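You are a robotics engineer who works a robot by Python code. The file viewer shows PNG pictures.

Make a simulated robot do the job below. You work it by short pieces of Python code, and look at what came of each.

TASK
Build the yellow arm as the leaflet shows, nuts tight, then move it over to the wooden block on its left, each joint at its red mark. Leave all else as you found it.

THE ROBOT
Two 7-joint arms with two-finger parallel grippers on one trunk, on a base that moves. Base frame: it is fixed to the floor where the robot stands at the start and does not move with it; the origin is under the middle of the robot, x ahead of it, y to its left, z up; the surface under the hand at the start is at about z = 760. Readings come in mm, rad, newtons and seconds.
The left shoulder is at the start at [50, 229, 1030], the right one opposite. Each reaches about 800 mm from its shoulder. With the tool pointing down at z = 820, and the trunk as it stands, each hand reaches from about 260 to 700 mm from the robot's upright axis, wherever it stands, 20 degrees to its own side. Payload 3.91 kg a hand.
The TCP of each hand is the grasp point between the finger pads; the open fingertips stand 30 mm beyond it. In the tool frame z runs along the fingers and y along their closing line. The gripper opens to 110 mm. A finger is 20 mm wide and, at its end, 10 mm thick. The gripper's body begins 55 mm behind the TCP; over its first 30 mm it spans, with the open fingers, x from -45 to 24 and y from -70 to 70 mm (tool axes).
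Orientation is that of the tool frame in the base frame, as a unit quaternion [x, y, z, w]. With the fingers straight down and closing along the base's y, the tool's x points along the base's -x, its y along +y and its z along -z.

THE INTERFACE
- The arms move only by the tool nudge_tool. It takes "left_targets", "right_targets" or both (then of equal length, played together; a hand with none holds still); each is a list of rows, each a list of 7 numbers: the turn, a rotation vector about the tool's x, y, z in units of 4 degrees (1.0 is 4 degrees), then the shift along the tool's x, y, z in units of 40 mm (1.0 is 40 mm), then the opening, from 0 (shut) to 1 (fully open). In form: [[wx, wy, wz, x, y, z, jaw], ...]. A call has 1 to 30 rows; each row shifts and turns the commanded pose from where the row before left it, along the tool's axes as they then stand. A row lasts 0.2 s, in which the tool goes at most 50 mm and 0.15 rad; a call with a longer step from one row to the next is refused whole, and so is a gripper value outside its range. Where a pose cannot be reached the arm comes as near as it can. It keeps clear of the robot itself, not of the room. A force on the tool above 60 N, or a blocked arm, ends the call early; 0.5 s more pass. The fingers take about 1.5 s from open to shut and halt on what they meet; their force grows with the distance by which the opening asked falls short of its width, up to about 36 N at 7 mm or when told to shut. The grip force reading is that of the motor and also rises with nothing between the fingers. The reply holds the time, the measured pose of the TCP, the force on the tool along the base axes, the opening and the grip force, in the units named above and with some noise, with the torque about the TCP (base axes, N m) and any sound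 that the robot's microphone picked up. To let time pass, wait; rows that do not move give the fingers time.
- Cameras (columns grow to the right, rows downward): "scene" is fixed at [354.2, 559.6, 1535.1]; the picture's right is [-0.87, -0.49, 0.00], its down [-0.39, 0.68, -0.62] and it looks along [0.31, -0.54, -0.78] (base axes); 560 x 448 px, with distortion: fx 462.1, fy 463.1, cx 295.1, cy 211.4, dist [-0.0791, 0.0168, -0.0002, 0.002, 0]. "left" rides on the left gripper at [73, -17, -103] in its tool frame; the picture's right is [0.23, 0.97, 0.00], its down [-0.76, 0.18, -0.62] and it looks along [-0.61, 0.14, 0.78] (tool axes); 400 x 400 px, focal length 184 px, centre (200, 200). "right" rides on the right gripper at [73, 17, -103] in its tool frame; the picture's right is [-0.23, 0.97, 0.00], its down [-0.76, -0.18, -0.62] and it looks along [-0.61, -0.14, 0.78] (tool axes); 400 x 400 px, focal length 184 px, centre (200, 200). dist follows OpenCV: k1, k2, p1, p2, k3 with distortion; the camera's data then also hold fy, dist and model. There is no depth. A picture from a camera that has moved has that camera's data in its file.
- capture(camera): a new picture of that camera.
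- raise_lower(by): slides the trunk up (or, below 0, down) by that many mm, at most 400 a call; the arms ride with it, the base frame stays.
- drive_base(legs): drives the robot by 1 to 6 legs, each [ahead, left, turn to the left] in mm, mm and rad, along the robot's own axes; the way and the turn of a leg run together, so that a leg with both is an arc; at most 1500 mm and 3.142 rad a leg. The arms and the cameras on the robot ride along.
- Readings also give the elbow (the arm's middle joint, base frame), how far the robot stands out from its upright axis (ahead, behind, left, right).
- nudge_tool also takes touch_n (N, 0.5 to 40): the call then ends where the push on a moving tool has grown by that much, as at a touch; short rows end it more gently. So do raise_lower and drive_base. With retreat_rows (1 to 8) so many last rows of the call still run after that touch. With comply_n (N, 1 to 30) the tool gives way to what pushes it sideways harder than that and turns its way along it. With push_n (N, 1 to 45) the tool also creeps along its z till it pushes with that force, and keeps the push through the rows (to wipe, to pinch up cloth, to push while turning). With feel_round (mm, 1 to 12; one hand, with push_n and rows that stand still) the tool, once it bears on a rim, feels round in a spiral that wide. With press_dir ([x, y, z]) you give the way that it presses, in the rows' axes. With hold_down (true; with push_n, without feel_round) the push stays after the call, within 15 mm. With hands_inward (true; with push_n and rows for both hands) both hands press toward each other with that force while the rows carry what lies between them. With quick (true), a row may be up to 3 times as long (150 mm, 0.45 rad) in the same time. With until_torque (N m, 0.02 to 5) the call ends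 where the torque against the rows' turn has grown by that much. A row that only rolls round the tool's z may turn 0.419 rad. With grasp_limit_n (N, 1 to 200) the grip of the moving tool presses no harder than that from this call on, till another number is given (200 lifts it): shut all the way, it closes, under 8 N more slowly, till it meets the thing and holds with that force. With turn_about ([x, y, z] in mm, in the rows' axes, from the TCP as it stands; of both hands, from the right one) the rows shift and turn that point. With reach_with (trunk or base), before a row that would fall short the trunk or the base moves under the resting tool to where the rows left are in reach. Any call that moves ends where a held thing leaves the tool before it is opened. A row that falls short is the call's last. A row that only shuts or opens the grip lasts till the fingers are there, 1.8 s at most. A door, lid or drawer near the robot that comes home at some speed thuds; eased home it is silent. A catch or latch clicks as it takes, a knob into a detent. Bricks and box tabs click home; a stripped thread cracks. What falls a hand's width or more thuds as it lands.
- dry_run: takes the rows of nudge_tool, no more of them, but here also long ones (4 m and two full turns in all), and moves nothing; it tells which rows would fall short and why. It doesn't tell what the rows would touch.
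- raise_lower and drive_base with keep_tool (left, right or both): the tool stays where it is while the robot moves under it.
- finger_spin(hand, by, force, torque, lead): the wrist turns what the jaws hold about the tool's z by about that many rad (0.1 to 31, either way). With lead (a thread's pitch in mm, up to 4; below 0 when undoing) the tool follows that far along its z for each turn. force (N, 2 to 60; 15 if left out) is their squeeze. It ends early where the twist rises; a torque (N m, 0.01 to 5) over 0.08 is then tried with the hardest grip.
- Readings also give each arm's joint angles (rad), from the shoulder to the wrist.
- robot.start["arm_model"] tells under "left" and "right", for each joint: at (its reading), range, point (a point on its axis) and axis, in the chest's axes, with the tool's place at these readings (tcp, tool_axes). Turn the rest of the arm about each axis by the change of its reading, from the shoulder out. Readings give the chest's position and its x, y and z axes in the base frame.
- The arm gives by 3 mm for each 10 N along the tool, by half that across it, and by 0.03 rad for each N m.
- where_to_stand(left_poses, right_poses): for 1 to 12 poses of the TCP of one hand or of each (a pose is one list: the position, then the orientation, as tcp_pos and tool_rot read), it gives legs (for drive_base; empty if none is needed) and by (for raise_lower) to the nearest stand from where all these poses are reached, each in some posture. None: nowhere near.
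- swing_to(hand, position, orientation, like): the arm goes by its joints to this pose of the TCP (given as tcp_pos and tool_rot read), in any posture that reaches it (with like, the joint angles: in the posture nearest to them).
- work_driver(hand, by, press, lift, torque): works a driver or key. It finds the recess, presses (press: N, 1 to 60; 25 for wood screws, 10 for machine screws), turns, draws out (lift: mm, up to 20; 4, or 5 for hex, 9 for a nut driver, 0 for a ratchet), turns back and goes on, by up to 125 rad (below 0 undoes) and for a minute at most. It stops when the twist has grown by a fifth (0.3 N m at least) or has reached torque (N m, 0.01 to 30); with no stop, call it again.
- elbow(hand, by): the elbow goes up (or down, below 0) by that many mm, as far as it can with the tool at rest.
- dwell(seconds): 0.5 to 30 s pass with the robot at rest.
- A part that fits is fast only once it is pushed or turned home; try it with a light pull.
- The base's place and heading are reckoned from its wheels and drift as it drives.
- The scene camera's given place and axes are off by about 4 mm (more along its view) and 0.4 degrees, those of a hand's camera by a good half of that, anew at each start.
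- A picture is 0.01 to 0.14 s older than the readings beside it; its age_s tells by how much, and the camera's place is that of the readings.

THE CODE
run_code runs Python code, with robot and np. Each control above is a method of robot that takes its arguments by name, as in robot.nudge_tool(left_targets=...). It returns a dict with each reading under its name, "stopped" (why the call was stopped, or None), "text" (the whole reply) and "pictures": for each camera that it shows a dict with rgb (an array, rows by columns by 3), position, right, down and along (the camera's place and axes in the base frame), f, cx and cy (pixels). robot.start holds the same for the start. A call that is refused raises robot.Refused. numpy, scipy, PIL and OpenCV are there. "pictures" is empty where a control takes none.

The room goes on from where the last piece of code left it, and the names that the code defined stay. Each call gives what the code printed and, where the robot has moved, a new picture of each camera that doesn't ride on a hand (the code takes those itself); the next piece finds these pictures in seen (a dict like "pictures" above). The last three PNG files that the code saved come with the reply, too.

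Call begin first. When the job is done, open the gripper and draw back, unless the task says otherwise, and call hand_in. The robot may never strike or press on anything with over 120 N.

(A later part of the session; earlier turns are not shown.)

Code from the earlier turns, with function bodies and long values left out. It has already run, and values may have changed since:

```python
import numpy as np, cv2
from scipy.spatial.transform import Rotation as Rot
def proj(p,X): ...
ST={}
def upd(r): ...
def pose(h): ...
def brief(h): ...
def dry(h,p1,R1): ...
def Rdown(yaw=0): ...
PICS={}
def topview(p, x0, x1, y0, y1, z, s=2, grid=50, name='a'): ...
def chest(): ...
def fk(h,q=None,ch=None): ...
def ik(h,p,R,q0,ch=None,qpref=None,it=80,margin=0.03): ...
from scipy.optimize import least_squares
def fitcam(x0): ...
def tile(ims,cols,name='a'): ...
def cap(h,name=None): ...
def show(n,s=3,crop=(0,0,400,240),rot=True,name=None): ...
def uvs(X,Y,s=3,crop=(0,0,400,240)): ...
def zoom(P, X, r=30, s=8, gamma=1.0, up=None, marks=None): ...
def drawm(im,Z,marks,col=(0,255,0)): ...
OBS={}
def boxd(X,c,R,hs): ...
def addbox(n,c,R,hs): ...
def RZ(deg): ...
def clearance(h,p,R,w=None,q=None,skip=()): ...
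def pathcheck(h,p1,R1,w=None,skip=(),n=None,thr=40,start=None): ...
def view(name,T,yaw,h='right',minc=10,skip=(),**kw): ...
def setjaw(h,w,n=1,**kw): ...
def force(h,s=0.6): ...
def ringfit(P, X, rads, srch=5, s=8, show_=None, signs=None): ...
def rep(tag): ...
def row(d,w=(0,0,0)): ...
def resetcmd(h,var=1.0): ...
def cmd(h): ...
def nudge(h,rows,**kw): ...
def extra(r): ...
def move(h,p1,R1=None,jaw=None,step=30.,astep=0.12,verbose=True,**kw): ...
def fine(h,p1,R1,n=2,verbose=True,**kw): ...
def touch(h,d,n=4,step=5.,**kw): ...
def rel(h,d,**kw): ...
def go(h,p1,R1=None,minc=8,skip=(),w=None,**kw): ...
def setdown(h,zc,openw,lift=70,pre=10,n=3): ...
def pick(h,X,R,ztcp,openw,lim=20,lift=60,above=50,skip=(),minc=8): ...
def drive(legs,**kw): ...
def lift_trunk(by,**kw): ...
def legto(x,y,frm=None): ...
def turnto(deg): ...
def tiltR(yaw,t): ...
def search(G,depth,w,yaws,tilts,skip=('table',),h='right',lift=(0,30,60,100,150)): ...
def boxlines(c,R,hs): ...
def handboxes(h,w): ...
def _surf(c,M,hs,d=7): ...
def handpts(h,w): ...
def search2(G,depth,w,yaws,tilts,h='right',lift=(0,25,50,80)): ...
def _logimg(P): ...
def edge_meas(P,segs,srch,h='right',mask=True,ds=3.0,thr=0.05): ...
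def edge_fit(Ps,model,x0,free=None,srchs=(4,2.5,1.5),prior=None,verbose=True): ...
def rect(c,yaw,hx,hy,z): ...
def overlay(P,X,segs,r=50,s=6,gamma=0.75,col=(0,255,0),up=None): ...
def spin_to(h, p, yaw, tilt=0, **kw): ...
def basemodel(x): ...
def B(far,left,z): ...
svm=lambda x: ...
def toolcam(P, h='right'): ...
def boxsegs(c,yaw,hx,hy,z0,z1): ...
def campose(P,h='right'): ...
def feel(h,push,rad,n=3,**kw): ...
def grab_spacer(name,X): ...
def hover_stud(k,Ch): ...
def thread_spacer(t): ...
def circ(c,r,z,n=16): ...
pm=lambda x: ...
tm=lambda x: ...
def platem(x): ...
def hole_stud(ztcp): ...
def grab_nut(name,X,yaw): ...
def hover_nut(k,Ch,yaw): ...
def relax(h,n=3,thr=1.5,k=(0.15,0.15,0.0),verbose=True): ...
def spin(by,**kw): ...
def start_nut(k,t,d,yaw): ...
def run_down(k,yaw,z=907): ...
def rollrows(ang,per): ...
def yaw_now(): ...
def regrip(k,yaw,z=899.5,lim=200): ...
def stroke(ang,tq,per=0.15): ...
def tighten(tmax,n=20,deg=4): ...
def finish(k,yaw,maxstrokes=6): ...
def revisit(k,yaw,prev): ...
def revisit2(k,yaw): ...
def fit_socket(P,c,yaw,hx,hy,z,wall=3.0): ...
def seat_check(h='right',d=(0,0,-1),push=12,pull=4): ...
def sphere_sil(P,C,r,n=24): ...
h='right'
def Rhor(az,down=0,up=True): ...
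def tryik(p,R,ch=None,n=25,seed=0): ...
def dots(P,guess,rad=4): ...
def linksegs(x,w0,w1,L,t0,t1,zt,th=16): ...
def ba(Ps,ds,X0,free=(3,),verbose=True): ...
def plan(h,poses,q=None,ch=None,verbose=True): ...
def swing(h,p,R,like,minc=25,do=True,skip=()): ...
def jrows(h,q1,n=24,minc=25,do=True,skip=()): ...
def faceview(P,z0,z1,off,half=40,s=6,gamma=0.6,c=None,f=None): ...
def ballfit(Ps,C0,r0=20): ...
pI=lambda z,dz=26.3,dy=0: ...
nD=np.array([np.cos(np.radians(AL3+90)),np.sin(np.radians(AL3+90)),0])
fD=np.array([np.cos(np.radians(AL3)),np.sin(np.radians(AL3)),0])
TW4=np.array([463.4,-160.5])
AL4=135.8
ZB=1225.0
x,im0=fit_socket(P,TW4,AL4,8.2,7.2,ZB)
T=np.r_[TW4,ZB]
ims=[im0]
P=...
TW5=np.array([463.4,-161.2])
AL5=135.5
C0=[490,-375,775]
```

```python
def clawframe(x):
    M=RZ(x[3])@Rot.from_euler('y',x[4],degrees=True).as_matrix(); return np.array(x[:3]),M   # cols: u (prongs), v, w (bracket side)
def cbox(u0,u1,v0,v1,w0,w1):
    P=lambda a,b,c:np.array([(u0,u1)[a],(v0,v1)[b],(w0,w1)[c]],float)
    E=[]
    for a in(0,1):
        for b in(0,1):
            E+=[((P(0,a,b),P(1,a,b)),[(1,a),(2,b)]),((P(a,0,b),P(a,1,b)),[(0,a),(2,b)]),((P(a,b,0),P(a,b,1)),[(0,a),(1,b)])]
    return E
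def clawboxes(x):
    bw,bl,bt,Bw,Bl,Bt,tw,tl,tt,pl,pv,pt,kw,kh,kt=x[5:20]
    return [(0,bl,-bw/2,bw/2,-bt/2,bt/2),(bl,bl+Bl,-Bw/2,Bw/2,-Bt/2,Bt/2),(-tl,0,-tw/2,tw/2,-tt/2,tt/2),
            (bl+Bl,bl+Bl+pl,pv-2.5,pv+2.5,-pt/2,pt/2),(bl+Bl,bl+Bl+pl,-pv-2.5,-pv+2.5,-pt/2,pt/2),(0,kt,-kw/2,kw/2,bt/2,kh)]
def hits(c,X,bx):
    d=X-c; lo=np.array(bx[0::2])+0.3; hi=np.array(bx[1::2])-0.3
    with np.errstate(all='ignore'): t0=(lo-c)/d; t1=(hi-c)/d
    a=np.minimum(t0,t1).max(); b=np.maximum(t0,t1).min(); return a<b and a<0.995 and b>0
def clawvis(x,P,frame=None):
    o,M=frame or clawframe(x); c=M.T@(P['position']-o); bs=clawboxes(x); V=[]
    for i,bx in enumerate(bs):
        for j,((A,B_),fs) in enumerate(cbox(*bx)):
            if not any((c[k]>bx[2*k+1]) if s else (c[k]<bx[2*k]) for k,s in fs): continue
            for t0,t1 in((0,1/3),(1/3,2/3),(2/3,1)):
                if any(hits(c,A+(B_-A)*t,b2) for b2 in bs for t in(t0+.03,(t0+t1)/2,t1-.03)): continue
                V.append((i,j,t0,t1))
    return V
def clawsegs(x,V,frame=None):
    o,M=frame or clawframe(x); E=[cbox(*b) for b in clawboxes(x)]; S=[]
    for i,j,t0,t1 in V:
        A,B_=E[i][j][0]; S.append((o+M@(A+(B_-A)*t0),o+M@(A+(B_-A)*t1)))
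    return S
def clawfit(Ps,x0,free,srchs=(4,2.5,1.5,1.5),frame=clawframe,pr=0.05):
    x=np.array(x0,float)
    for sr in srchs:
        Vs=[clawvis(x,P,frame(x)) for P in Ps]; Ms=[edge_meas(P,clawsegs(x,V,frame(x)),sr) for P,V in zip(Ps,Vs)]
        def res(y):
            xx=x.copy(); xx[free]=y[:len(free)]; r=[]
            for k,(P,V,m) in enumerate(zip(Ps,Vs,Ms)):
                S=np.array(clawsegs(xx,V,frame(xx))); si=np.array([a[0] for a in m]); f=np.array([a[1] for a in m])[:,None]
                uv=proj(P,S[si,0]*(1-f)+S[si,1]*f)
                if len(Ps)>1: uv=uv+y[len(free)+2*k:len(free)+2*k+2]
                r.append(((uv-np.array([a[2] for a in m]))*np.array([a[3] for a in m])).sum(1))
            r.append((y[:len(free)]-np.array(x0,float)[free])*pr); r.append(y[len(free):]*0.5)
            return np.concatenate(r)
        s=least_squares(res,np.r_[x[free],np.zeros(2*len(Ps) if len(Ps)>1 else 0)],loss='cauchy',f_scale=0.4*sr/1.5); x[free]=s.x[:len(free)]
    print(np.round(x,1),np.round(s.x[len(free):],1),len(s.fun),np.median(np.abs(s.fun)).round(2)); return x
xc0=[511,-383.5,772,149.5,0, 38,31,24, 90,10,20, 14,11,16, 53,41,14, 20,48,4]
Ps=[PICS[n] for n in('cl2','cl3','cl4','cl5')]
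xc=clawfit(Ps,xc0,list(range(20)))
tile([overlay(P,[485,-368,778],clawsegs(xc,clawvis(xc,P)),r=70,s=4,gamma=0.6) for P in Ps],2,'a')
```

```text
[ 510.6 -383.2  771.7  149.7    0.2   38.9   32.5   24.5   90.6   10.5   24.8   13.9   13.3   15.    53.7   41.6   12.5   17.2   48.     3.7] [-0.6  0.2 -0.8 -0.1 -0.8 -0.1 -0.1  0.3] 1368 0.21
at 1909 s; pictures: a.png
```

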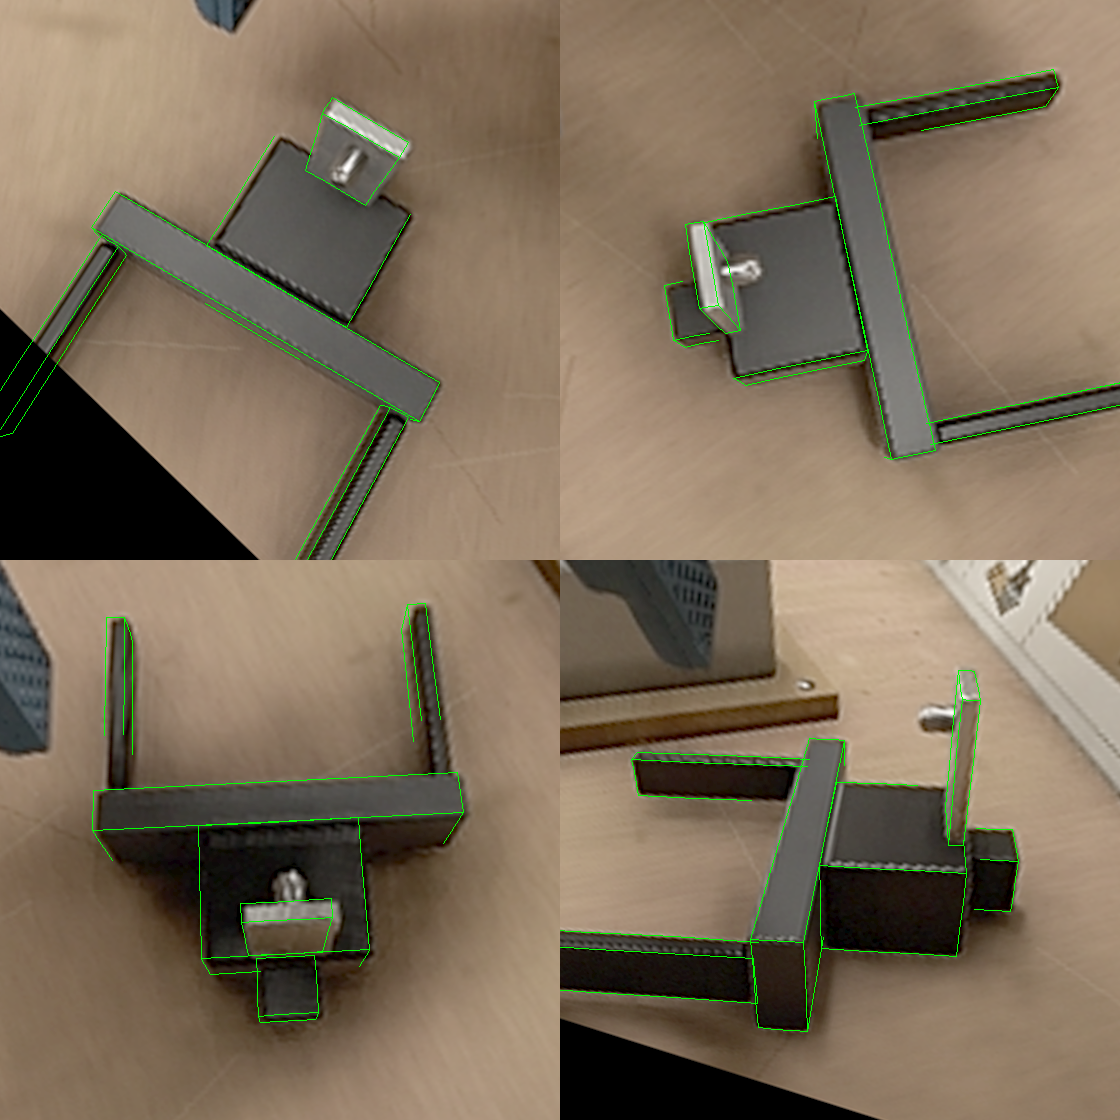

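```python
go(h,[470,-430,900],Rdown(-290)); go(h,[450,-430,1000],Rdown(-210))
c,C=chest(); bx,by,_=ST['robot x, y, heading']; print(ST['right_joint angles'])
fD=np.array([np.cos(np.radians(AL5)),np.sin(np.radians(AL5)),0]); nD=np.array([-fD[1],fD[0],0])
for st in[(90,-160),(90,-220)]:
  ch=(c+[st[0]-bx,st[1]-by,0],C)
  for up in(True,False):
    for dn in(0,15):
        Rf=Rhor(AL5,dn,up); pp=np.r_[TW5,1243]-Rf[:,2]*22
        for q7 in(-2,0,2):
            qq,e,ea=ik(h,pp,Rf,np.array([1.3,1.1,-1.4,1.3,0,1.5,q7]),ch)
            if e<1 and ea<0.01: print(st,up,dn,np.round(qq,2),np.round(fk(h,qq,ch)[2][3])); break
```

```text
right p=[ 470.1 -431.5  901.3] z=[ 0.006 -0.001 -1.   ] y=[-0.938  0.345 -0.006] F=[-0.2, 0.1, -0.4] T=[0.05, 0.02, 0.0] w=110.0 ff=0.1 err [ 0.1 -1.5  1.3] 0.38 
   near {'clawb': (38, 'finger', np.float64(0.17)), 'ball': (32, 'finger', np.float64(0.17))}
right p=[ 449.2 -429.6 1000.2] z=[-0.003 -0.003 -1.   ] y=[-0.502 -0.865  0.004] F=[0.1, 0.3, 0.2] T=[0.03, 0.01, -0.01] w=110.0 ff=0.0 err [-0.8  0.4  0.2] 0.29 
[1.552, 1.122, -1.796, 1.709, -1.614, 1.335, 1.122]
(90, -160) True 0 [ 1.47  0.55 -1.5   1.46 -0.09  1.45 -1.56] [ 415. -535. 1243.]
(90, -160) True 15 [ 1.6   0.55 -1.52  1.48 -0.26  1.45 -1.47] [ 417. -535. 1277.]
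(90, -160) False 0 [ 1.6   0.55 -1.7   1.46  0.05  1.45  1.46] [ 417. -534. 1275.]
(90, -160) False 15 [ 1.73  0.54 -1.72  1.48 -0.12  1.43  1.56] [ 414. -533. 1310.]
(90, -220) True 0 [ 1.48  0.39 -1.51  1.39 -0.09  1.37 -1.56] [ 434. -550. 1243.]
(90, -220) True 15 [ 1.61  0.39 -1.53  1.41 -0.25  1.37 -1.46] [ 436. -549. 1281.]
(90, -220) False 0 [ 1.6   0.39 -1.7   1.39  0.07  1.37  1.46] [ 436. -549. 1275.]
(90, -220) False 15 [ 1.73  0.38 -1.72  1.41 -0.09  1.35  1.57] [ 433. -548. 1313.]
at 1914 s; pictures: scene
```

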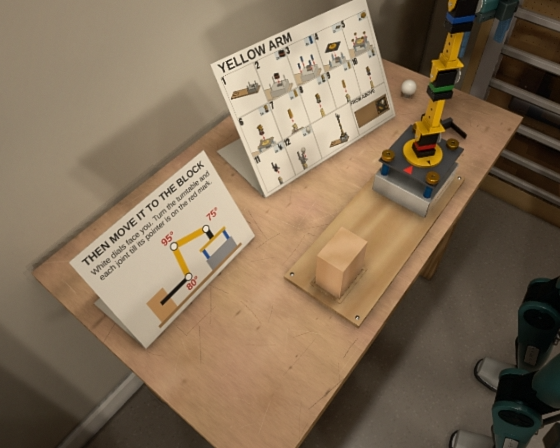

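```python
go(h,[420,-400,1010],Rdown(-134))
drive([legto(90,-160)]); print(brief(h),brief('left'))
go(h,[500,-380,1290],Rdown(-134)); print(ST['right_joint angles'])
T=np.r_[TW5,ZB]; ims=[]
for n,yw in(('bt3',-134),('bt4',-44)):
    P=view(n,T,yw,D=160,a=12)
    if P is not None:
        x,im=fit_socket(P,TW5,AL5,8.2,7.2,ZB); ims.append(im); print(n,(x[:2]-TW5)@fD[:2],(x[:2]-TW5)@nD[:2],ST['right_joint angles'])
if ims: tile([i.resize((400,400)) for i in ims],2,'a')
```

```text
right p=[ 420.7 -399.5 1009.8] z=[ 0.003 -0.003 -1.   ] y=[ 0.718 -0.696  0.004] F=[0.6, 0.9, -0.1] T=[0.01, -0.08, -0.03] w=110.0 ff=0.0 err [ 0.7  0.5 -0.2] 0.27 
drive None [90.6, -157.7, 0.006] [515.0, 295.0, 585.0, 570.0] 
right p=[ 515.8 -480.8 1009.4] z=[ 0.003 -0.003 -1.   ] y=[ 0.717 -0.697  0.004] F=[0.5, 0.2, -0.2] T=[0.02, -0.03, 0.0] w=110.0 ff=0.0 left p=[ 303.1  378.7 1011.1] z=[ 0.001  0.003 -1.   ] y=[-0.924  0.382  0.001] F=[0.3, 0.4, -0.5] T=[-0.01, 0.0, 0.02] w=109.9 ff=0.2
right p=[ 500.1 -383.3 1291.2] z=[ 0.003 -0.003 -1.   ] y=[ 0.717 -0.697  0.004] F=[0.0, 0.3, -0.1] T=[-0.01, 0.0, -0.01] w=110.0 ff=0.1 err [ 0.1 -3.3  1.2] 0.33 
[2.11, 0.86, -1.585, 1.784, -1.136, 1.874, 0.194]
bt3 right p=[ 422.5 -177.9 1277.2] z=[ 0.001  0.003 -1.   ] y=[ 0.717 -0.697 -0.001] F=[-1.0, -0.3, -1.0] T=[0.0, 0.01, -0.03] w=110.0 ff=0.2
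fit [ 462.74 -160.91  135.69] n 65 med 0.19
bt3 0.6717950766434507 0.2603373118397659 [2.147, 0.351, -1.539, 1.836, -0.986, 1.641, 0.723]
bt4 right p=[ 480.8 -199.1 1280.5] z=[-0.006  0.    -1.   ] y=[ 0.695  0.719 -0.004] F=[-0.5, 0.2, 0.1] T=[-0.01, -0.01, 0.03] w=110.0 ff=0.1
fit [ 461.92 -160.1   135.65] n 65 med 0.27
bt4 1.8248318980567508 0.24955709943511412 [2.016, 0.374, -1.471, 1.676, -1.117, 1.775, -0.995]
at 1927 s; pictures: scene, a.png
```

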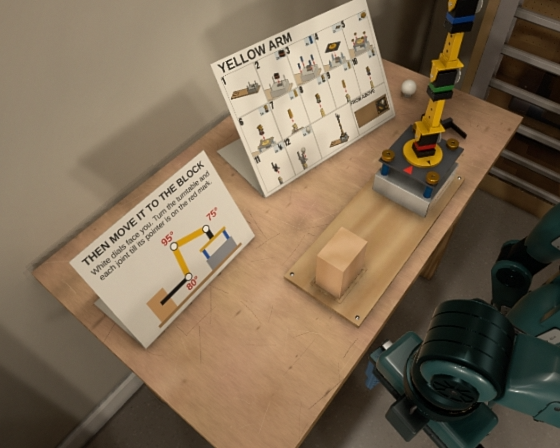

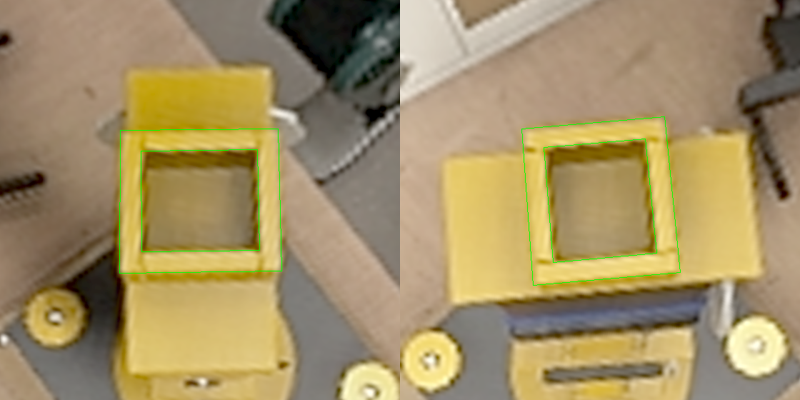

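```python
TW5=np.array([462.5,-160.7]); AL5=135.7
for k in('tower','wlink','green','nlink','blue'): OBS[k][0][:2]=TW5
go(h,[500,-380,1285],Rdown(-100)); go(h,[500,-390,1000],Rdown(-205))
o,M=clawframe(xc); Gc=o+M[:,0]*18; Rg=Rdown(-210.3)
OBS.pop('clawb'); 
go(h,[Gc[0],Gc[1],868],Rg,jaw=60/110); fine(h,[Gc[0],Gc[1],865],Rg,n=3); upd(robot.dwell(seconds=0.8))
P=cap(h,'cl6'); xc2=clawfit([P],xc,[0,1,3]); overlay(P,[490,-370,778],clawsegs(xc2,clawvis(xc2,P)),r=70,s=6,gamma=0.6).save('a.png')
print(ST['right_joint angles'],cmd(h)[0],pose(h)[0])
```

```text
right p=[ 500.  -378.1 1284.9] z=[-0.001  0.002 -1.   ] y=[ 0.985 -0.173 -0.002] F=[0.3, 0.2, 0.7] T=[-0.01, 0.0, 0.04] w=110.0 ff=0.0 err [ 0.   1.9 -0.1] 0.12 
right p=[ 500.3 -390.  1000.7] z=[-0.003  0.005 -1.   ] y=[-0.416 -0.909 -0.003] F=[0.7, 0.4, -0.5] T=[0.04, 0.04, 0.01] w=110.0 ff=0.0 err [0.3 0.  0.7] 0.52 
right p=[ 497.  -374.4  866.7] z=[-0.006 -0.    -1.   ] y=[-0.5   -0.866  0.003] F=[-0.1, 0.6, -0.1] T=[0.02, 0.01, -0.02] w=60.0 ff=0.1 err [ 2.  -0.3 -1.3] 0.46 
fine right p=[ 494.2 -375.   865.4] z=[-0.006  0.002 -1.   ] y=[-0.5   -0.866  0.002] F=[-1.1, 0.4, 0.4] T=[-0.01, 0.0, 0.0] w=60.0 ff=0.1 err [-0.8 -0.9  0.4] 0.44
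[ 510.8 -383.3  771.7  149.3    0.2   38.9   32.5   24.5   90.6   10.5   24.8   13.9   13.3   15.    53.7   41.6   12.5   17.2   48.     3.7] [] 277 0.16
[1.429, 0.764, -2.107, 1.785, -1.84, 0.983, 1.66] [ 495.011 -374.103  865.   ] [ 494.4 -375.1  865.6]
at 1937 s; pictures: scene, a.png
```

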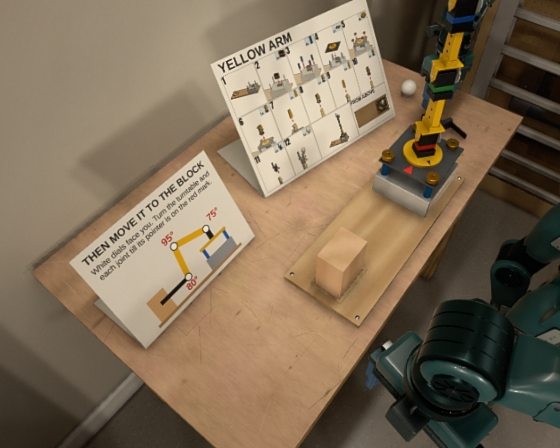

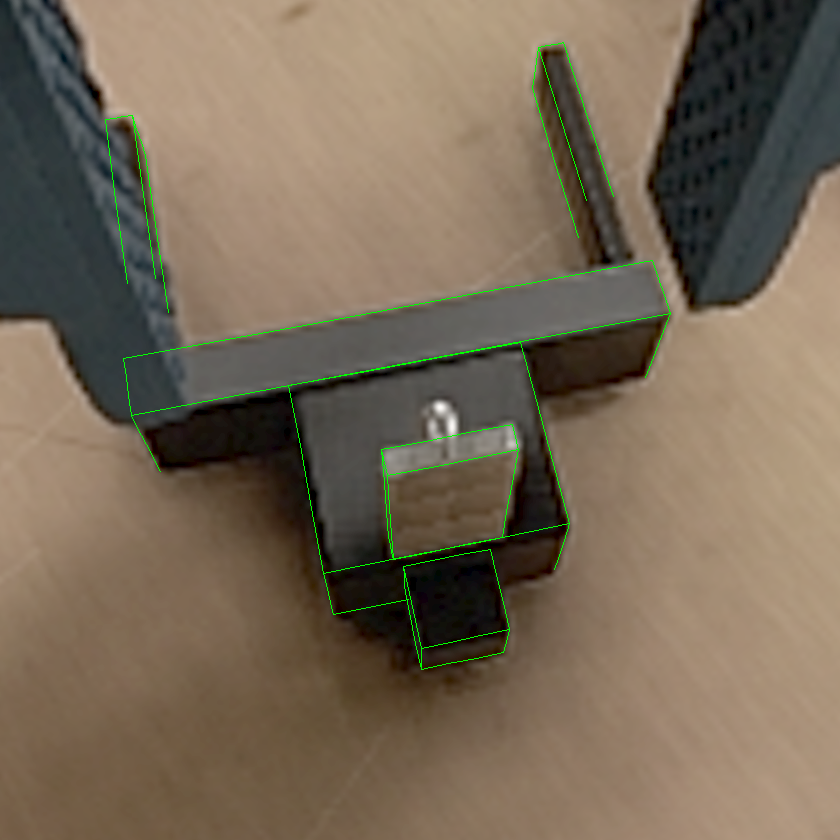

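```python
Gc=o+M[:,0]*16; Rg=Rdown(-210.5)
GC=pick(h,Gc[:2],Rg,794,56,lim=200,lift=40,above=65,skip=('claw',),minc=3)
del OBS['claw']
upd(robot.dwell(seconds=0.5)); P=cap(h,'cl7'); Q=toolcam(P)
def inhand(x):
    M=Rot.from_euler('xyz',[x[20],x[4],x[3]],degrees=True).as_matrix()@np.array([[-1.,0,0],[0,1,0],[0,0,-1]]); return np.array(x[:3]),M
x0=np.r_[16,0,22,0,0,xc[5:],0]
xh=clawfit([Q],x0,[0,1,2,3,4,20],frame=inhand,pr=0.3)
overlay(Q,[0,0,10],clawsegs(xh,clawvis(xh,Q,inhand(xh)),inhand(xh)),r=60,s=7,gamma=0.6,up=[-1,0,0]).save('a.png'); print(GC[0])
```

```text
touch none moved [  0.6  -0.5 -64.2] right p=[ 497.3 -375.6  795.6] z=[-0.004  0.001 -1.   ] y=[-0.507 -0.862  0.001] F=[-0.1, 0.2, 0.8] T=[0.0, 0.02, 0.0] w=56.1 ff=0.2 
fine right p=[ 497.2 -375.7  795.8] z=[-0.004  0.001 -1.   ] y=[-0.507 -0.862  0.001] F=[-0.1, -0.9, 0.1] T=[0.0, -0.02, -0.03] w=56.1 ff=0.1 err [ 0.5 -0.6  1.8] 0.23
jaw right p=[ 495.8 -375.4  793.5] z=[ 0.01  -0.003 -1.   ] y=[-0.507 -0.862 -0.003] F=[0.1, -1.4, -0.5] T=[0.01, 0.01, -0.01] w=38.6 ff=36.0 
right p=[ 495.4 -375.4  834.5] z=[ 0.008 -0.    -1.   ] y=[-0.507 -0.862 -0.004] F=[-0.2, 0.3, -1.0] T=[0.0, 0.01, 0.01] w=38.6 ff=36.0 err [-1.3 -0.3  0.5] 0.47 
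[16.6  0.6 21.9  0.1  0.1 38.9 32.5 24.5 90.6 10.5 24.8 13.9 13.3 15.  53.7 41.6 12.5 17.2 48.   3.7 -0.2] [] 267 0.29
[ 496.738 -375.112  794.   ]
at 1944 s; pictures: scene, a.png
```

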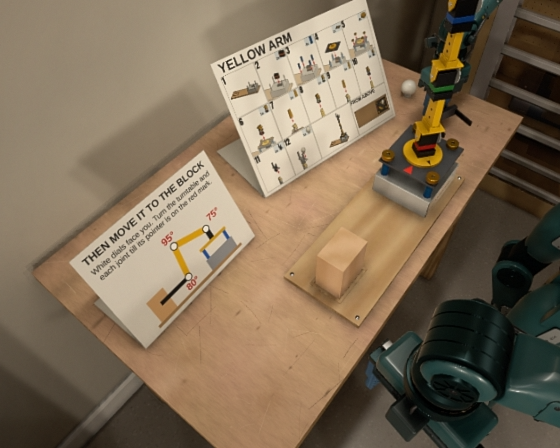

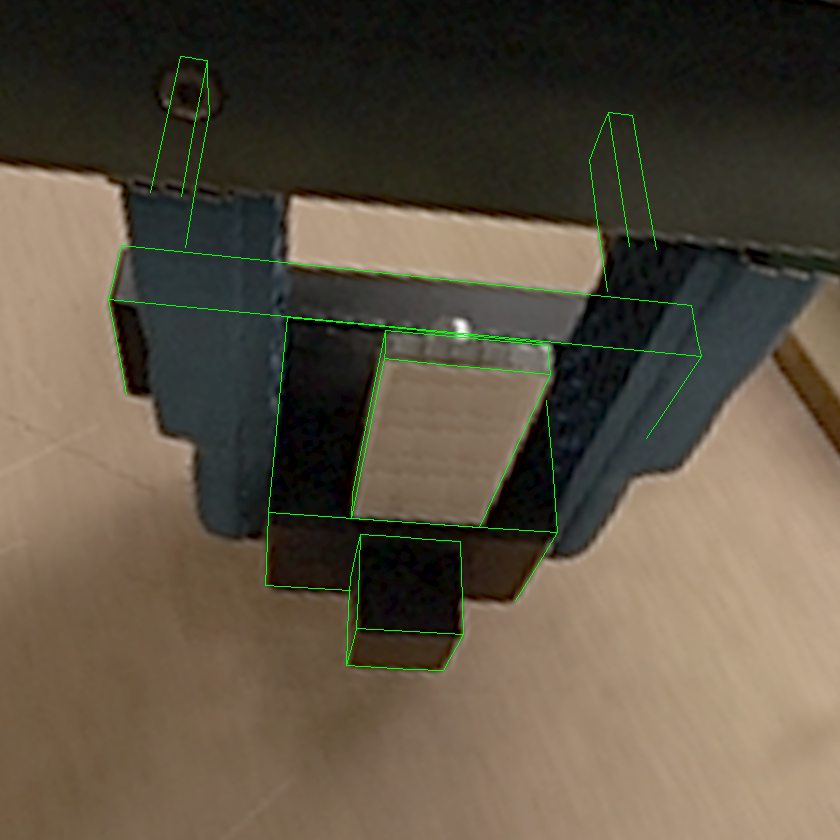

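```python
Rf=Rhor(AL5,0,False); fD=np.array([np.cos(np.radians(AL5)),np.sin(np.radians(AL5)),0]); nD=np.array([-fD[1],fD[0],0])
go(h,[510,-400,1000],Rg,step=25); go(h,[540,-390,1150],Rg,step=25)
plan(h,[([540,-280,1280],Rf),(np.r_[TW5,1275]-fD*22,Rf)])
go(h,[540,-280,1280],Rf,step=20,astep=0.08); print(ST['right_joint angles'])
pI=lambda z,dz=22.0,dy=0: np.r_[TW5,z]-Rf[:,2]*dz+Rf[:,1]*dy
go(h,pI(1275),Rf,step=15); fine(h,pI(1260),Rf,n=3); upd(robot.dwell(seconds=0.5)); print(ST['right_joint angles'],ST['chest position'])
T=np.r_[TW5,ZB]
P=cap(h,'ci1'); segs=rect(TW5,AL5,11.2,10.2,ZB)+rect(TW5,AL5,11.2,23,ZB-13)
tile([zoom(P,T,r=30,s=9,gamma=0.55)[0],overlay(P,T,segs,r=30,s=9,gamma=0.55)],2,'a')
```

```text
right p=[ 508.5 -400.2  998.6] z=[ 0.003 -0.005 -1.   ] y=[-0.506 -0.863  0.003] F=[-1.1, -0.1, -1.4] T=[0.02, 0.0, -0.01] w=38.6 ff=36.4 err [-1.5 -0.2 -1.4] 0.35 
right p=[ 539.3 -388.5 1150.9] z=[ 0.003 -0.005 -1.   ] y=[-0.506 -0.863  0.003] F=[0.2, -1.2, -1.1] T=[0.0, -0.02, -0.02] w=38.6 ff=35.9 err [-0.7  1.5  0.9] 0.35 
[ 1.6   0.61 -1.59  1.14  0.02  1.83  1.58] err 0.0 elbow [ 408. -548. 1277.]
[ 1.59  0.56 -1.59  1.47  0.02  1.45  1.57] err 0.0 elbow [ 416. -534. 1276.]
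right p=[ 538.6 -279.2 1280.8] z=[-0.717  0.697  0.   ] y=[-0.697 -0.717  0.   ] F=[0.3, -0.1, -1.2] T=[-0.02, 0.01, -0.01] w=38.6 ff=35.3 err [-1.4  0.8  0.8] 0.1 
[1.585, 0.614, -1.564, 1.15, 0.009, 1.827, 1.588]
right p=[ 478.2 -177.1 1275.6] z=[-0.719  0.695 -0.   ] y=[-0.695 -0.719  0.   ] F=[0.5, 0.5, -0.5] T=[-0.04, -0.06, 0.0] w=38.6 ff=35.7 err [-0.  -1.   0.6] 0.25 
   near {'blue': (39, 'finger', np.float64(1.0))}
fine right p=[ 477.8 -175.3 1260. ] z=[-0.716  0.698 -0.002] y=[-0.698 -0.716 -0.002] F=[0.2, -0.9, -1.2] T=[0.0, 0.0, 0.02] w=38.6 ff=36.2 err [-0.4  0.8  0. ] 0.18
[1.566, 0.553, -1.604, 1.466, 0.002, 1.452, 1.534] [90.5, -160.8, 1273.3]
at 1956 s; pictures: scene, a.png
```

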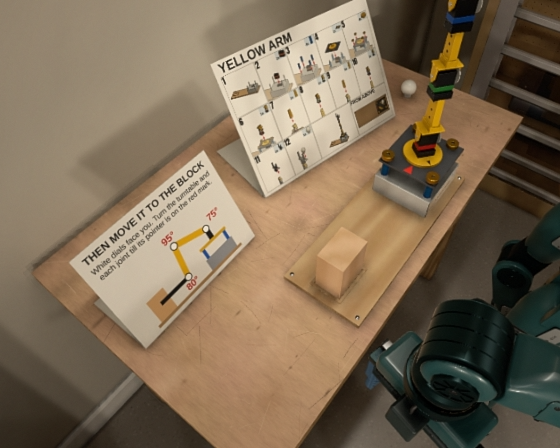

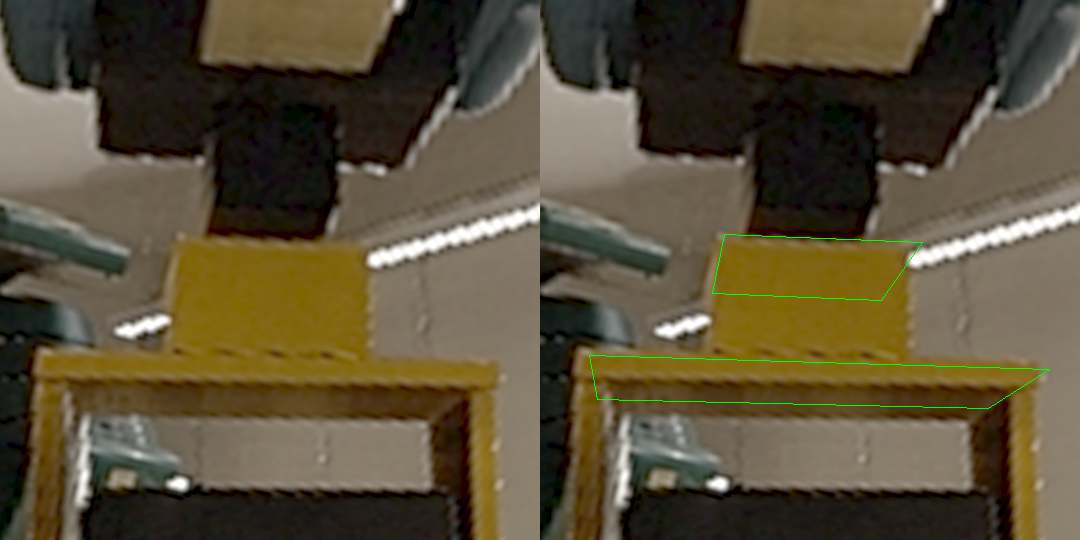

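```python
fine(h,pI(1258,dy=0.9),Rf,n=2)
r=touch(h,[0,0,-20],n=3,step=0.7); print(force(h))
P=cap(h,'ci2'); zoom(P,T,r=35,s=10,gamma=0.55)[0].save('a.png')
```

```text
fine right p=[ 478.1 -177.5 1257.9] z=[-0.715  0.699 -0.   ] y=[-0.699 -0.715  0.   ] F=[-0.6, 0.0, -0.9] T=[0.0, 0.0, -0.01] w=38.6 ff=35.7 err [ 0.5 -0.8 -0.1] 0.05
touch stopped in row 24 (right hand): the force on the tool change moved [ -1.1   1.  -14.2] right p=[ 477.  -176.5 1243.7] z=[-0.717  0.697 -0.001] y=[-0.697 -0.717 -0.001] F=[0.7, 0.1, 0.2] T=[0.03, 0.02, -0.02] w=38.6 ff=36.0 
(array([0.5, 0.1, 0.7]), array([-0.02, -0.03, -0.02]))
at 1962 s; pictures: scene, a.png
```

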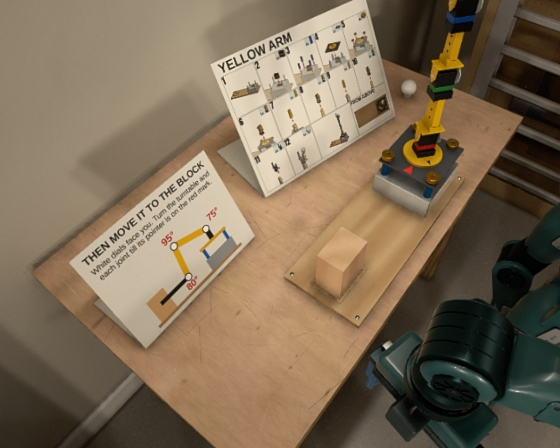

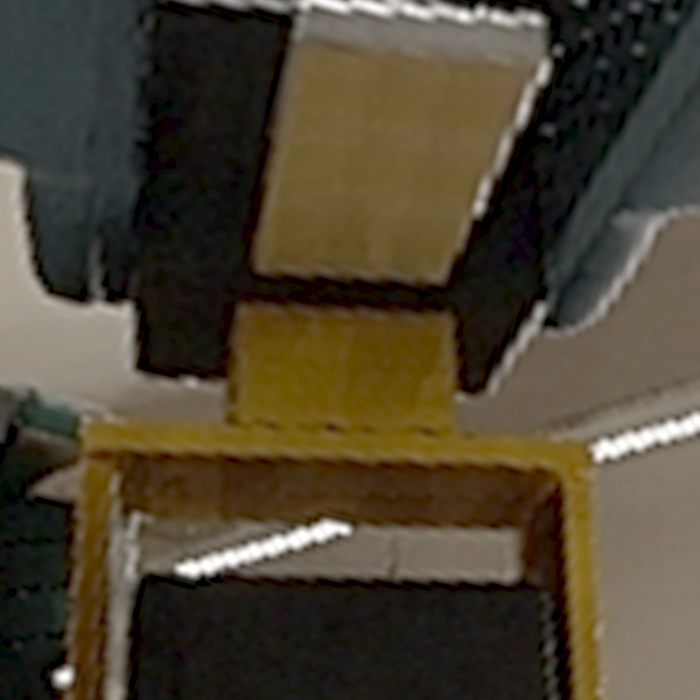

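```python
seat_check(h,d=(0,0,-1),push=12,pull=4); print(brief(h))
P=cap(h,'ci3'); zoom(P,T,r=35,s=10,gamma=0.55)[0].save('a.png')
```

```text
touch stopped in row 11 (right hand): the force on the tool change moved [0.  0.1 0.1] right p=[ 477.1 -176.5 1243.8] z=[-0.715  0.699  0.002] y=[-0.699 -0.715 -0.005] F=[0.4, 1.3, 0.1] T=[0.11, 0.04, 0.01] w=38.6 ff=36.0 heard: snap
touch stopped in row 5 (right hand): the force on the tool changed moved [0.4 0.3 0. ] right p=[ 477.5 -176.2 1243.8] z=[-0.715  0.699 -0.   ] y=[-0.699 -0.715 -0.003] F=[-0.4, -0.1, -1.9] T=[-0.02, 0.01, 0.02] w=38.6 ff=35.5 
pushed -0.1 pull held
relax [-1.3  0.3 -1.2] [-0.02 -0.01 -0.01] [ 477.4 -176.2 1243.8]
right p=[ 477.4 -176.2 1243.8] z=[-0.717  0.697 -0.   ] y=[-0.697 -0.717 -0.003] F=[-1.3, 0.3, -1.2] T=[-0.02, -0.01, -0.01] w=38.6 ff=35.9
at 1967 s; pictures: scene, a.png
```

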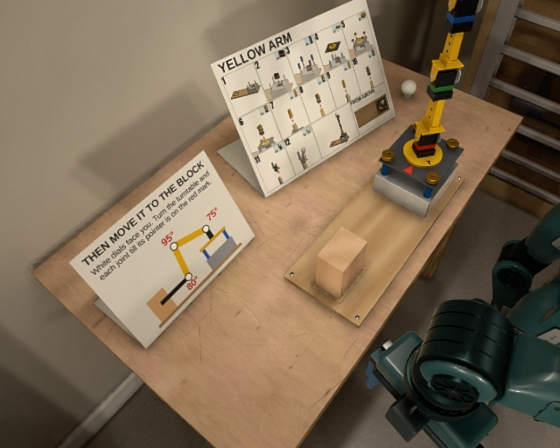

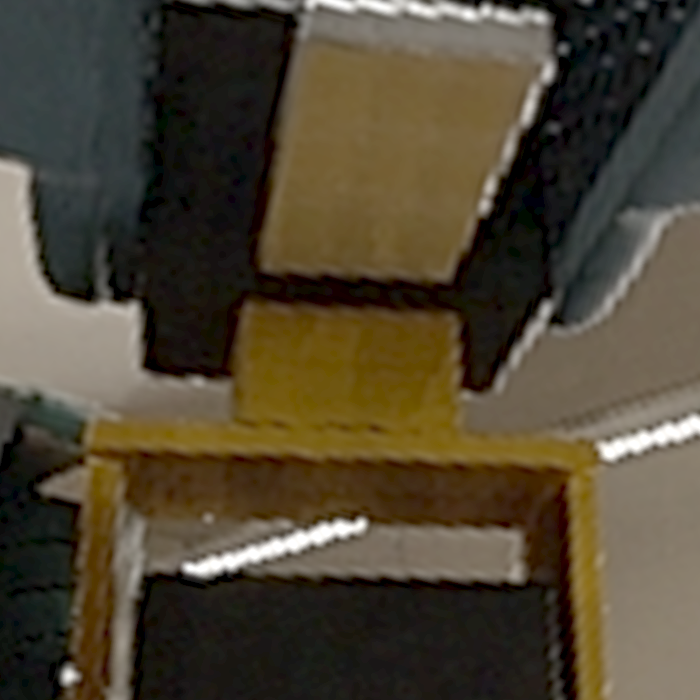

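```python
setjaw(h,46); setjaw(h,64)
p,R=cmd(h); move(h,p-Rf[:,2]*85,Rf,step=12)
ZC=1227.3
def add_claw():
    addbox('cbody',[*TW5,ZC+16],RZ(AL5),[12,19,16]); addbox('cbar',[*TW5,ZC+37.5],RZ(AL5),[12,45,5.5])
    for s,n in((1,'cp1'),(-1,'cp2')): addbox(n,np.r_[TW5,ZC+70]+s*nD*41.6,RZ(AL5),[7,3,27])
    addbox('cbr',np.r_[TW5,ZC+2]-fD*30,RZ(AL5),[18,9,2.5]); addbox('cpin',np.r_[TW5,ZC+8]-fD*40,RZ(AL5),[3,3,6])
add_claw()
o,M=clawframe(xc)
def pinsegs(w,r=3,u0=3.7,u1=13): 
    L=lambda u,v,ww:o+M@np.array([u,v,ww]); return [(L(u0,0,w),L(u1,0,w))]
tile([overlay(PICS[n],o+M@np.array([8,0,40]),pinsegs(40),r=16,s=14,gamma=0.8) for n in('cl2','cl3','cl4','cl5')],2,'a')
```

```text
jaw right p=[ 477.5 -176.2 1244. ] z=[-0.715  0.699 -0.   ] y=[-0.699 -0.715 -0.003] F=[0.4, 0.1, 0.8] T=[0.05, -0.01, 0.02] w=45.7 ff=0.1 
jaw right p=[ 477.4 -176.2 1243.9] z=[-0.716  0.699  0.   ] y=[-0.699 -0.716 -0.004] F=[0.6, -0.3, -0.2] T=[0.01, -0.01, 0.0] w=63.7 ff=0.1 
right p=[ 537.9 -236.4 1244.8] z=[-0.715  0.699  0.003] y=[-0.699 -0.715  0.004] F=[1.4, -0.4, 0.8] T=[0.06, 0.0, 0.04] w=63.7 ff=0.0 err [-0.3 -0.8  1. ] 0.3
at 1971 s; pictures: scene, a.png
```

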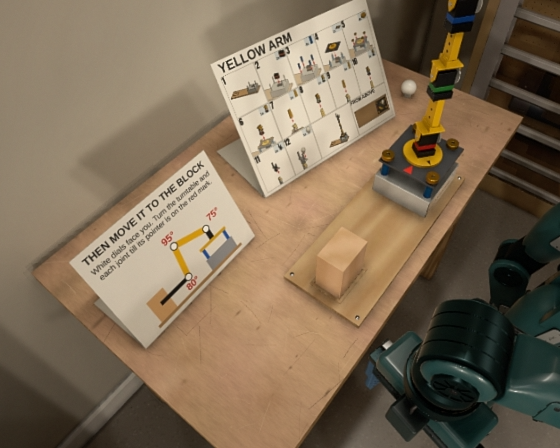

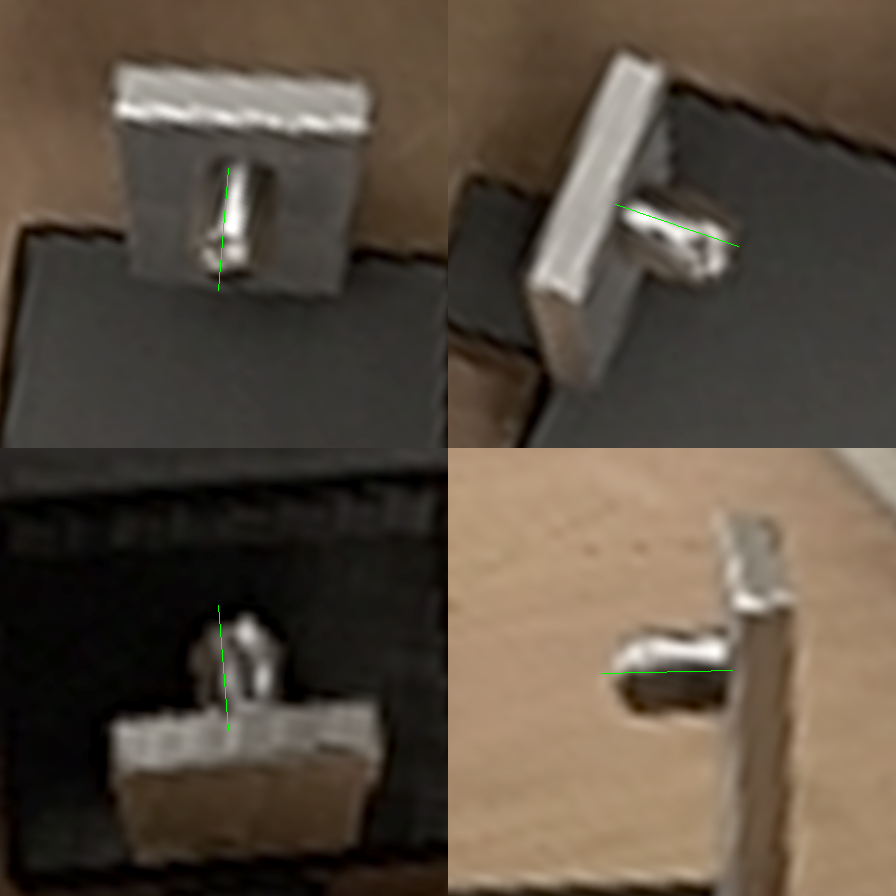

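```python
Rb=tiltR(AL5,45); print(np.round(Rb,3))
PIN=np.r_[461.7,-160.8,0]-fD*39.8; print(PIN)
def standing(x):
    f=np.array([np.cos(np.radians(x[3])),np.sin(np.radians(x[3])),0]); n=np.array([-f[1],f[0],0])
    M=np.stack([np.array([0,0,1.]),n,-f],1); M=Rot.from_rotvec(n*np.radians(x[4])).as_matrix()@M
    return np.array(x[:3]),M
go(h,np.r_[PIN[:2],1300]-fD*45,Rb,jaw=64/110); print(ST['right_joint angles'])
go(h,np.r_[PIN[:2],1285]-fD*20,Rb); upd(robot.dwell(seconds=0.5))
P=cap(h,'cs1'); xs0=np.r_[461.7,-160.8,ZC,AL5,0,xc[5:]]
xs=clawfit([P],xs0,[0,1,2,3,4],frame=standing,pr=0.2)
overlay(P,[*TW5,1250],clawsegs(xs,clawvis(xs,P,standing(xs)),standing(xs)),r=70,s=6,gamma=0.7).save('a.png')
```

```text
[[ 0.506 -0.698 -0.506]
 [-0.494 -0.716  0.494]
 [-0.707  0.    -0.707]]
[ 490.185 -188.597    0.   ]
right p=[ 523.1 -218.5 1298.3] z=[-0.501  0.496 -0.709] y=[-0.7   -0.714 -0.004] F=[-0.2, 0.1, -0.7] T=[0.0, 0.01, 0.01] w=63.7 ff=0.1 err [ 0.7  1.5 -1.7] 0.35 
   near {'cbr': (35, 'finger', np.float64(0.17))}
[1.99, 0.487, -1.712, 1.295, -0.445, 1.667, 1.693]
right p=[ 505.1 -200.6 1283.3] z=[-0.508  0.491 -0.708] y=[-0.7   -0.715  0.006] F=[0.6, 0.7, 0.9] T=[0.0, 0.03, -0.01] w=63.7 ff=0.1 err [ 0.6  2.  -1.7] 0.34 
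   near {'cbody': (25, 'finger', np.float64(1.0)), 'cbar': (19, 'finger', np.float64(1.0)), 'cp1': (24, 'finger', np.float64(1.0)), 'cp2': (24, 'finger', np.float64(1.0)), 'cbr': (33, 'finger', np.float64(1.0)), 'cpin': (32, 'finger', np.float64(1.0))}
[ 462.6 -160.8 1226.2  135.8   -1.1   38.9   32.5   24.5   90.6   10.5   24.8   13.9   13.3   15.    53.7   41.6   12.5   17.2   48.     3.7] [] 270 0.33
at 1974 s; pictures: scene, a.png
```

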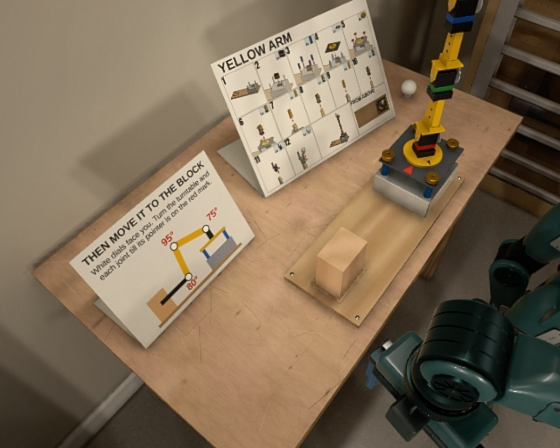

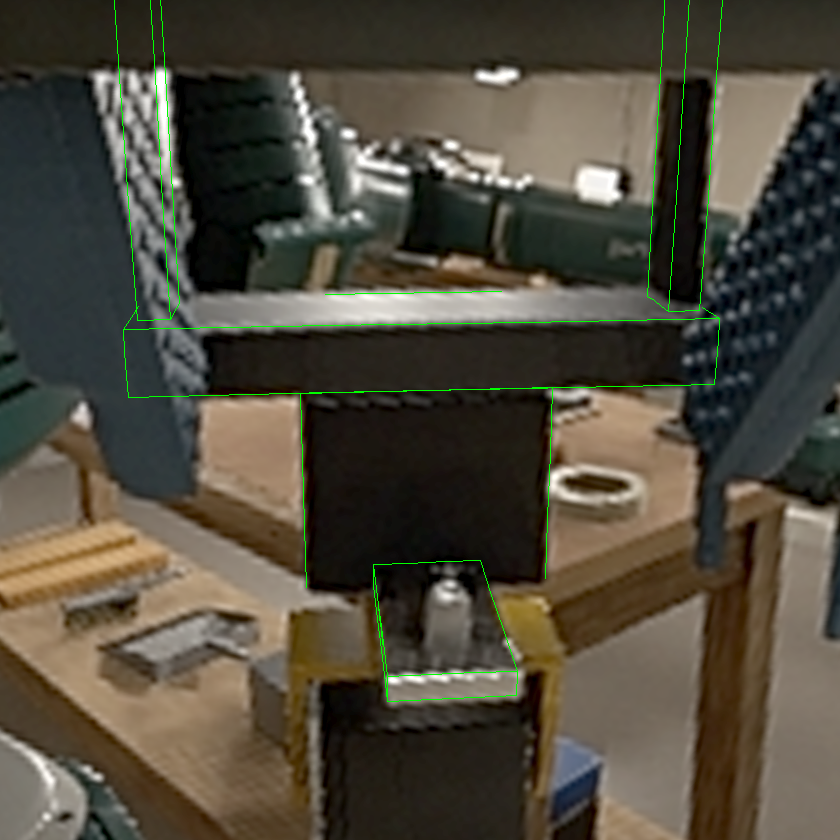

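```python
PIN=np.array([490.6,-188.6,0])
go(h,np.r_[PIN[:2],1300]-fD*70,Rb)
Rp=tiltR(60,45); BC=np.array([591.5,-464.5,787.5])
go(h,[560,-400,1100],tiltR(100,30)); print(ST['right_joint angles'])
go(h,BC-Rp[:,2]*85+[0,0,40],Rp); print(ST['right_joint angles'])
go(h,BC-Rp[:,2]*70,Rp); fine(h,BC-Rp[:,2]*70,Rp,n=3); upd(robot.dwell(seconds=0.5))
P=cap(h,'bb1'); Q=toolcam(P); xt=ballfit([Q],[0,0,70],19.9); xw=ballfit([P],BC,19.9)
overlay(P,xw,sphere_sil(P,xw,19.9)+circ(xw[:2],9,760),r=40,s=8).save('a.png'); print(ST['right_joint angles'])
print(pathcheck(h,BC-Rp[:,2]*14,Rp,w=56,skip=('ball',),thr=60))
```

```text
right p=[ 537.8 -237.7 1300.6] z=[-0.509  0.493 -0.706] y=[-0.699 -0.716  0.004] F=[0.2, -0.6, -0.1] T=[-0.02, -0.01, -0.03] w=63.7 ff=0.0 err [-2.9 -0.2  0.6] 0.26 
right p=[ 559.3 -399.7 1100.6] z=[-0.083  0.497 -0.864] y=[-0.986 -0.167 -0.001] F=[-0.4, 0.5, 0.1] T=[0.01, 0.0, 0.0] w=63.7 ff=0.1 err [-0.7  0.3  0.6] 0.45 
[1.869, 1.011, -1.988, 1.634, -0.909, 1.22, 1.848]
right p=[ 561.4 -517.8  886.9] z=[ 0.356  0.613 -0.705] y=[-0.866  0.5   -0.002] F=[0.2, 0.8, -1.0] T=[0.02, -0.02, -0.03] w=63.7 ff=0.1 err [-0.  -1.2 -0.7] 0.22 
[1.208, 1.189, -1.913, 1.388, -0.447, 0.595, 1.431]
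right p=[ 567.  -508.6  837.8] z=[ 0.356  0.613 -0.705] y=[-0.866  0.5   -0.002] F=[0.5, 0.6, -0.2] T=[0.03, 0.05, 0.0] w=63.7 ff=0.1 err [ 0.2 -1.2  0.8] 0.22 
   near {'ball': (21, 'finger', np.float64(1.0))}
fine right p=[ 566.9 -508.6  837.9] z=[ 0.358  0.61  -0.707] y=[-0.865  0.502 -0.005] F=[-0.5, 0.4, 0.7] T=[-0.04, -0.01, 0.0] w=63.7 ff=0.0 err [ 0.1 -1.2  0.9] 0.32
ball [ 1.09  1.44 72.44] 48 0.10743050123478604
ball [ 590.94 -464.82  786.36] 50 0.11052258820607186
[1.052, 1.072, -1.841, 1.239, -0.346, 0.581, 1.299]
({'table': (9, 'finger', np.float64(1.0))}, array([ 0.97 ,  0.905, -1.805,  1.082, -0.298,  0.561,  1.256]))
at 1981 s; pictures: scene, a.png
```

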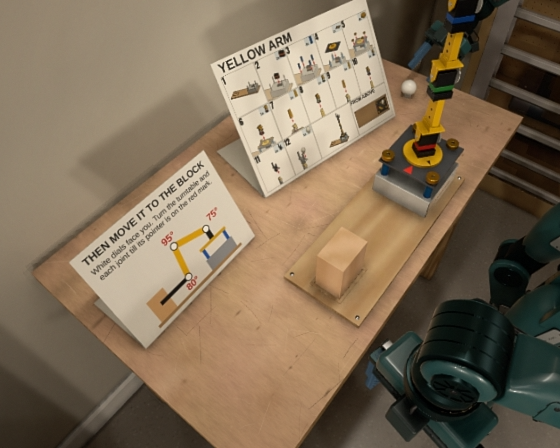

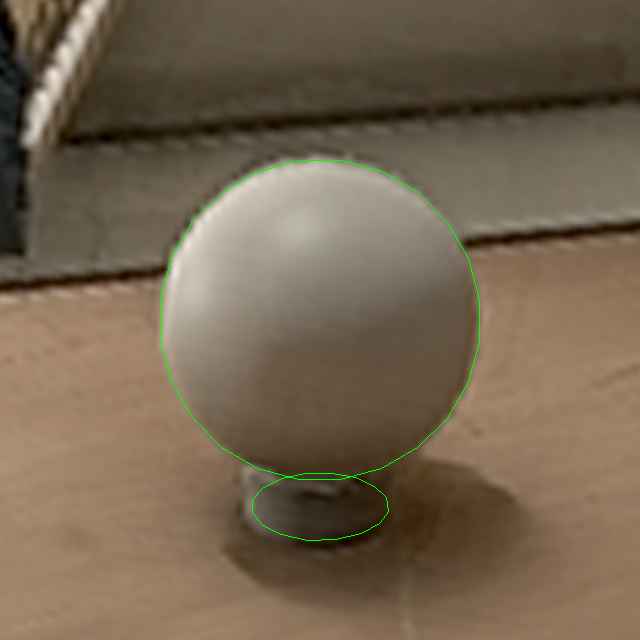

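```python
p,R=cmd(h); g=p+R@np.array([0.2,0.7,72.2-14.5]); print(g)
setjaw(h,54)
r=touch(h,g-p,n=3,step=6)
assert not r['stopped']
fine(h,g,Rp,n=1)
setjaw(h,0,grasp_limit_n=20); upd(robot.dwell(seconds=0.5)); print(force(h))
P0=cap(h,'bb2')
rel(h,[0,0,40],step=10); upd(robot.dwell(seconds=0.5))
P=cap(h,'bb3'); Q=toolcam(P); xt=ballfit([Q],[0,0,14.5],19.9)
p,R=cmd(h); dn=R.T@np.array([0,0,-1.])
def colsegs(c,dn,r=9.3,d0=17.5,d1=27.7):
    e1=np.array([0,1.,0]); e2=np.cross(dn,e1); S=[]
    pts=[c+dn*d1+r*(np.cos(t)*e1+np.sin(t)*e2) for t in np.linspace(0,2*np.pi,17)]
    return list(zip(pts[:-1],pts[1:]))
ims=[overlay(toolcam(PP),xt+dn*8,sphere_sil(Q,xt,19.9)+colsegs(xt,dn),r=35,s=8,up=-dn) for PP in(P0,P)]; tile(ims,2,'a')
```

```text
[ 586.474 -471.805  796.056]
jaw right p=[ 566.9 -508.6  837.9] z=[ 0.358  0.61  -0.707] y=[-0.865  0.502 -0.005] F=[-0.5, 1.1, -0.4] T=[-0.02, 0.03, 0.04] w=53.7 ff=0.1 
touch none moved [ 19.6  37.4 -41.4] right p=[ 586.5 -471.2  796.5] z=[ 0.358  0.61  -0.707] y=[-0.865  0.502 -0.005] F=[-0.5, 0.1, -0.6] T=[0.0, -0.03, 0.01] w=53.7 ff=0.1 
fine right p=[ 586.5 -471.2  796.5] z=[ 0.358  0.61  -0.707] y=[-0.865  0.502 -0.005] F=[-0.5, 0.1, -0.6] T=[0.0, -0.03, 0.01] w=53.7 ff=0.1 err [0.  0.6 0.4] 0.32
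jaw right p=[ 586.4 -470.8  796.6] z=[ 0.357  0.611 -0.706] y=[-0.865  0.501 -0.004] F=[-0.3, 0.8, -1.0] T=[-0.01, 0.0, -0.01] w=37.8 ff=20.2 
(array([-0.7,  0.3, -0.9]), array([0.  , 0.  , 0.02]))
right p=[ 586.7 -472.7  836.8] z=[ 0.356  0.613 -0.705] y=[-0.866  0.501 -0.002] F=[0.7, -0.5, -0.8] T=[0.02, 0.0, 0.01] w=37.8 ff=20.2 err [ 0.2 -1.1  0.6] 0.14 
ball [ 1.87  0.68 12.7 ] 50 0.10437980378612188
at 1988 s; pictures: scene, a.png
```

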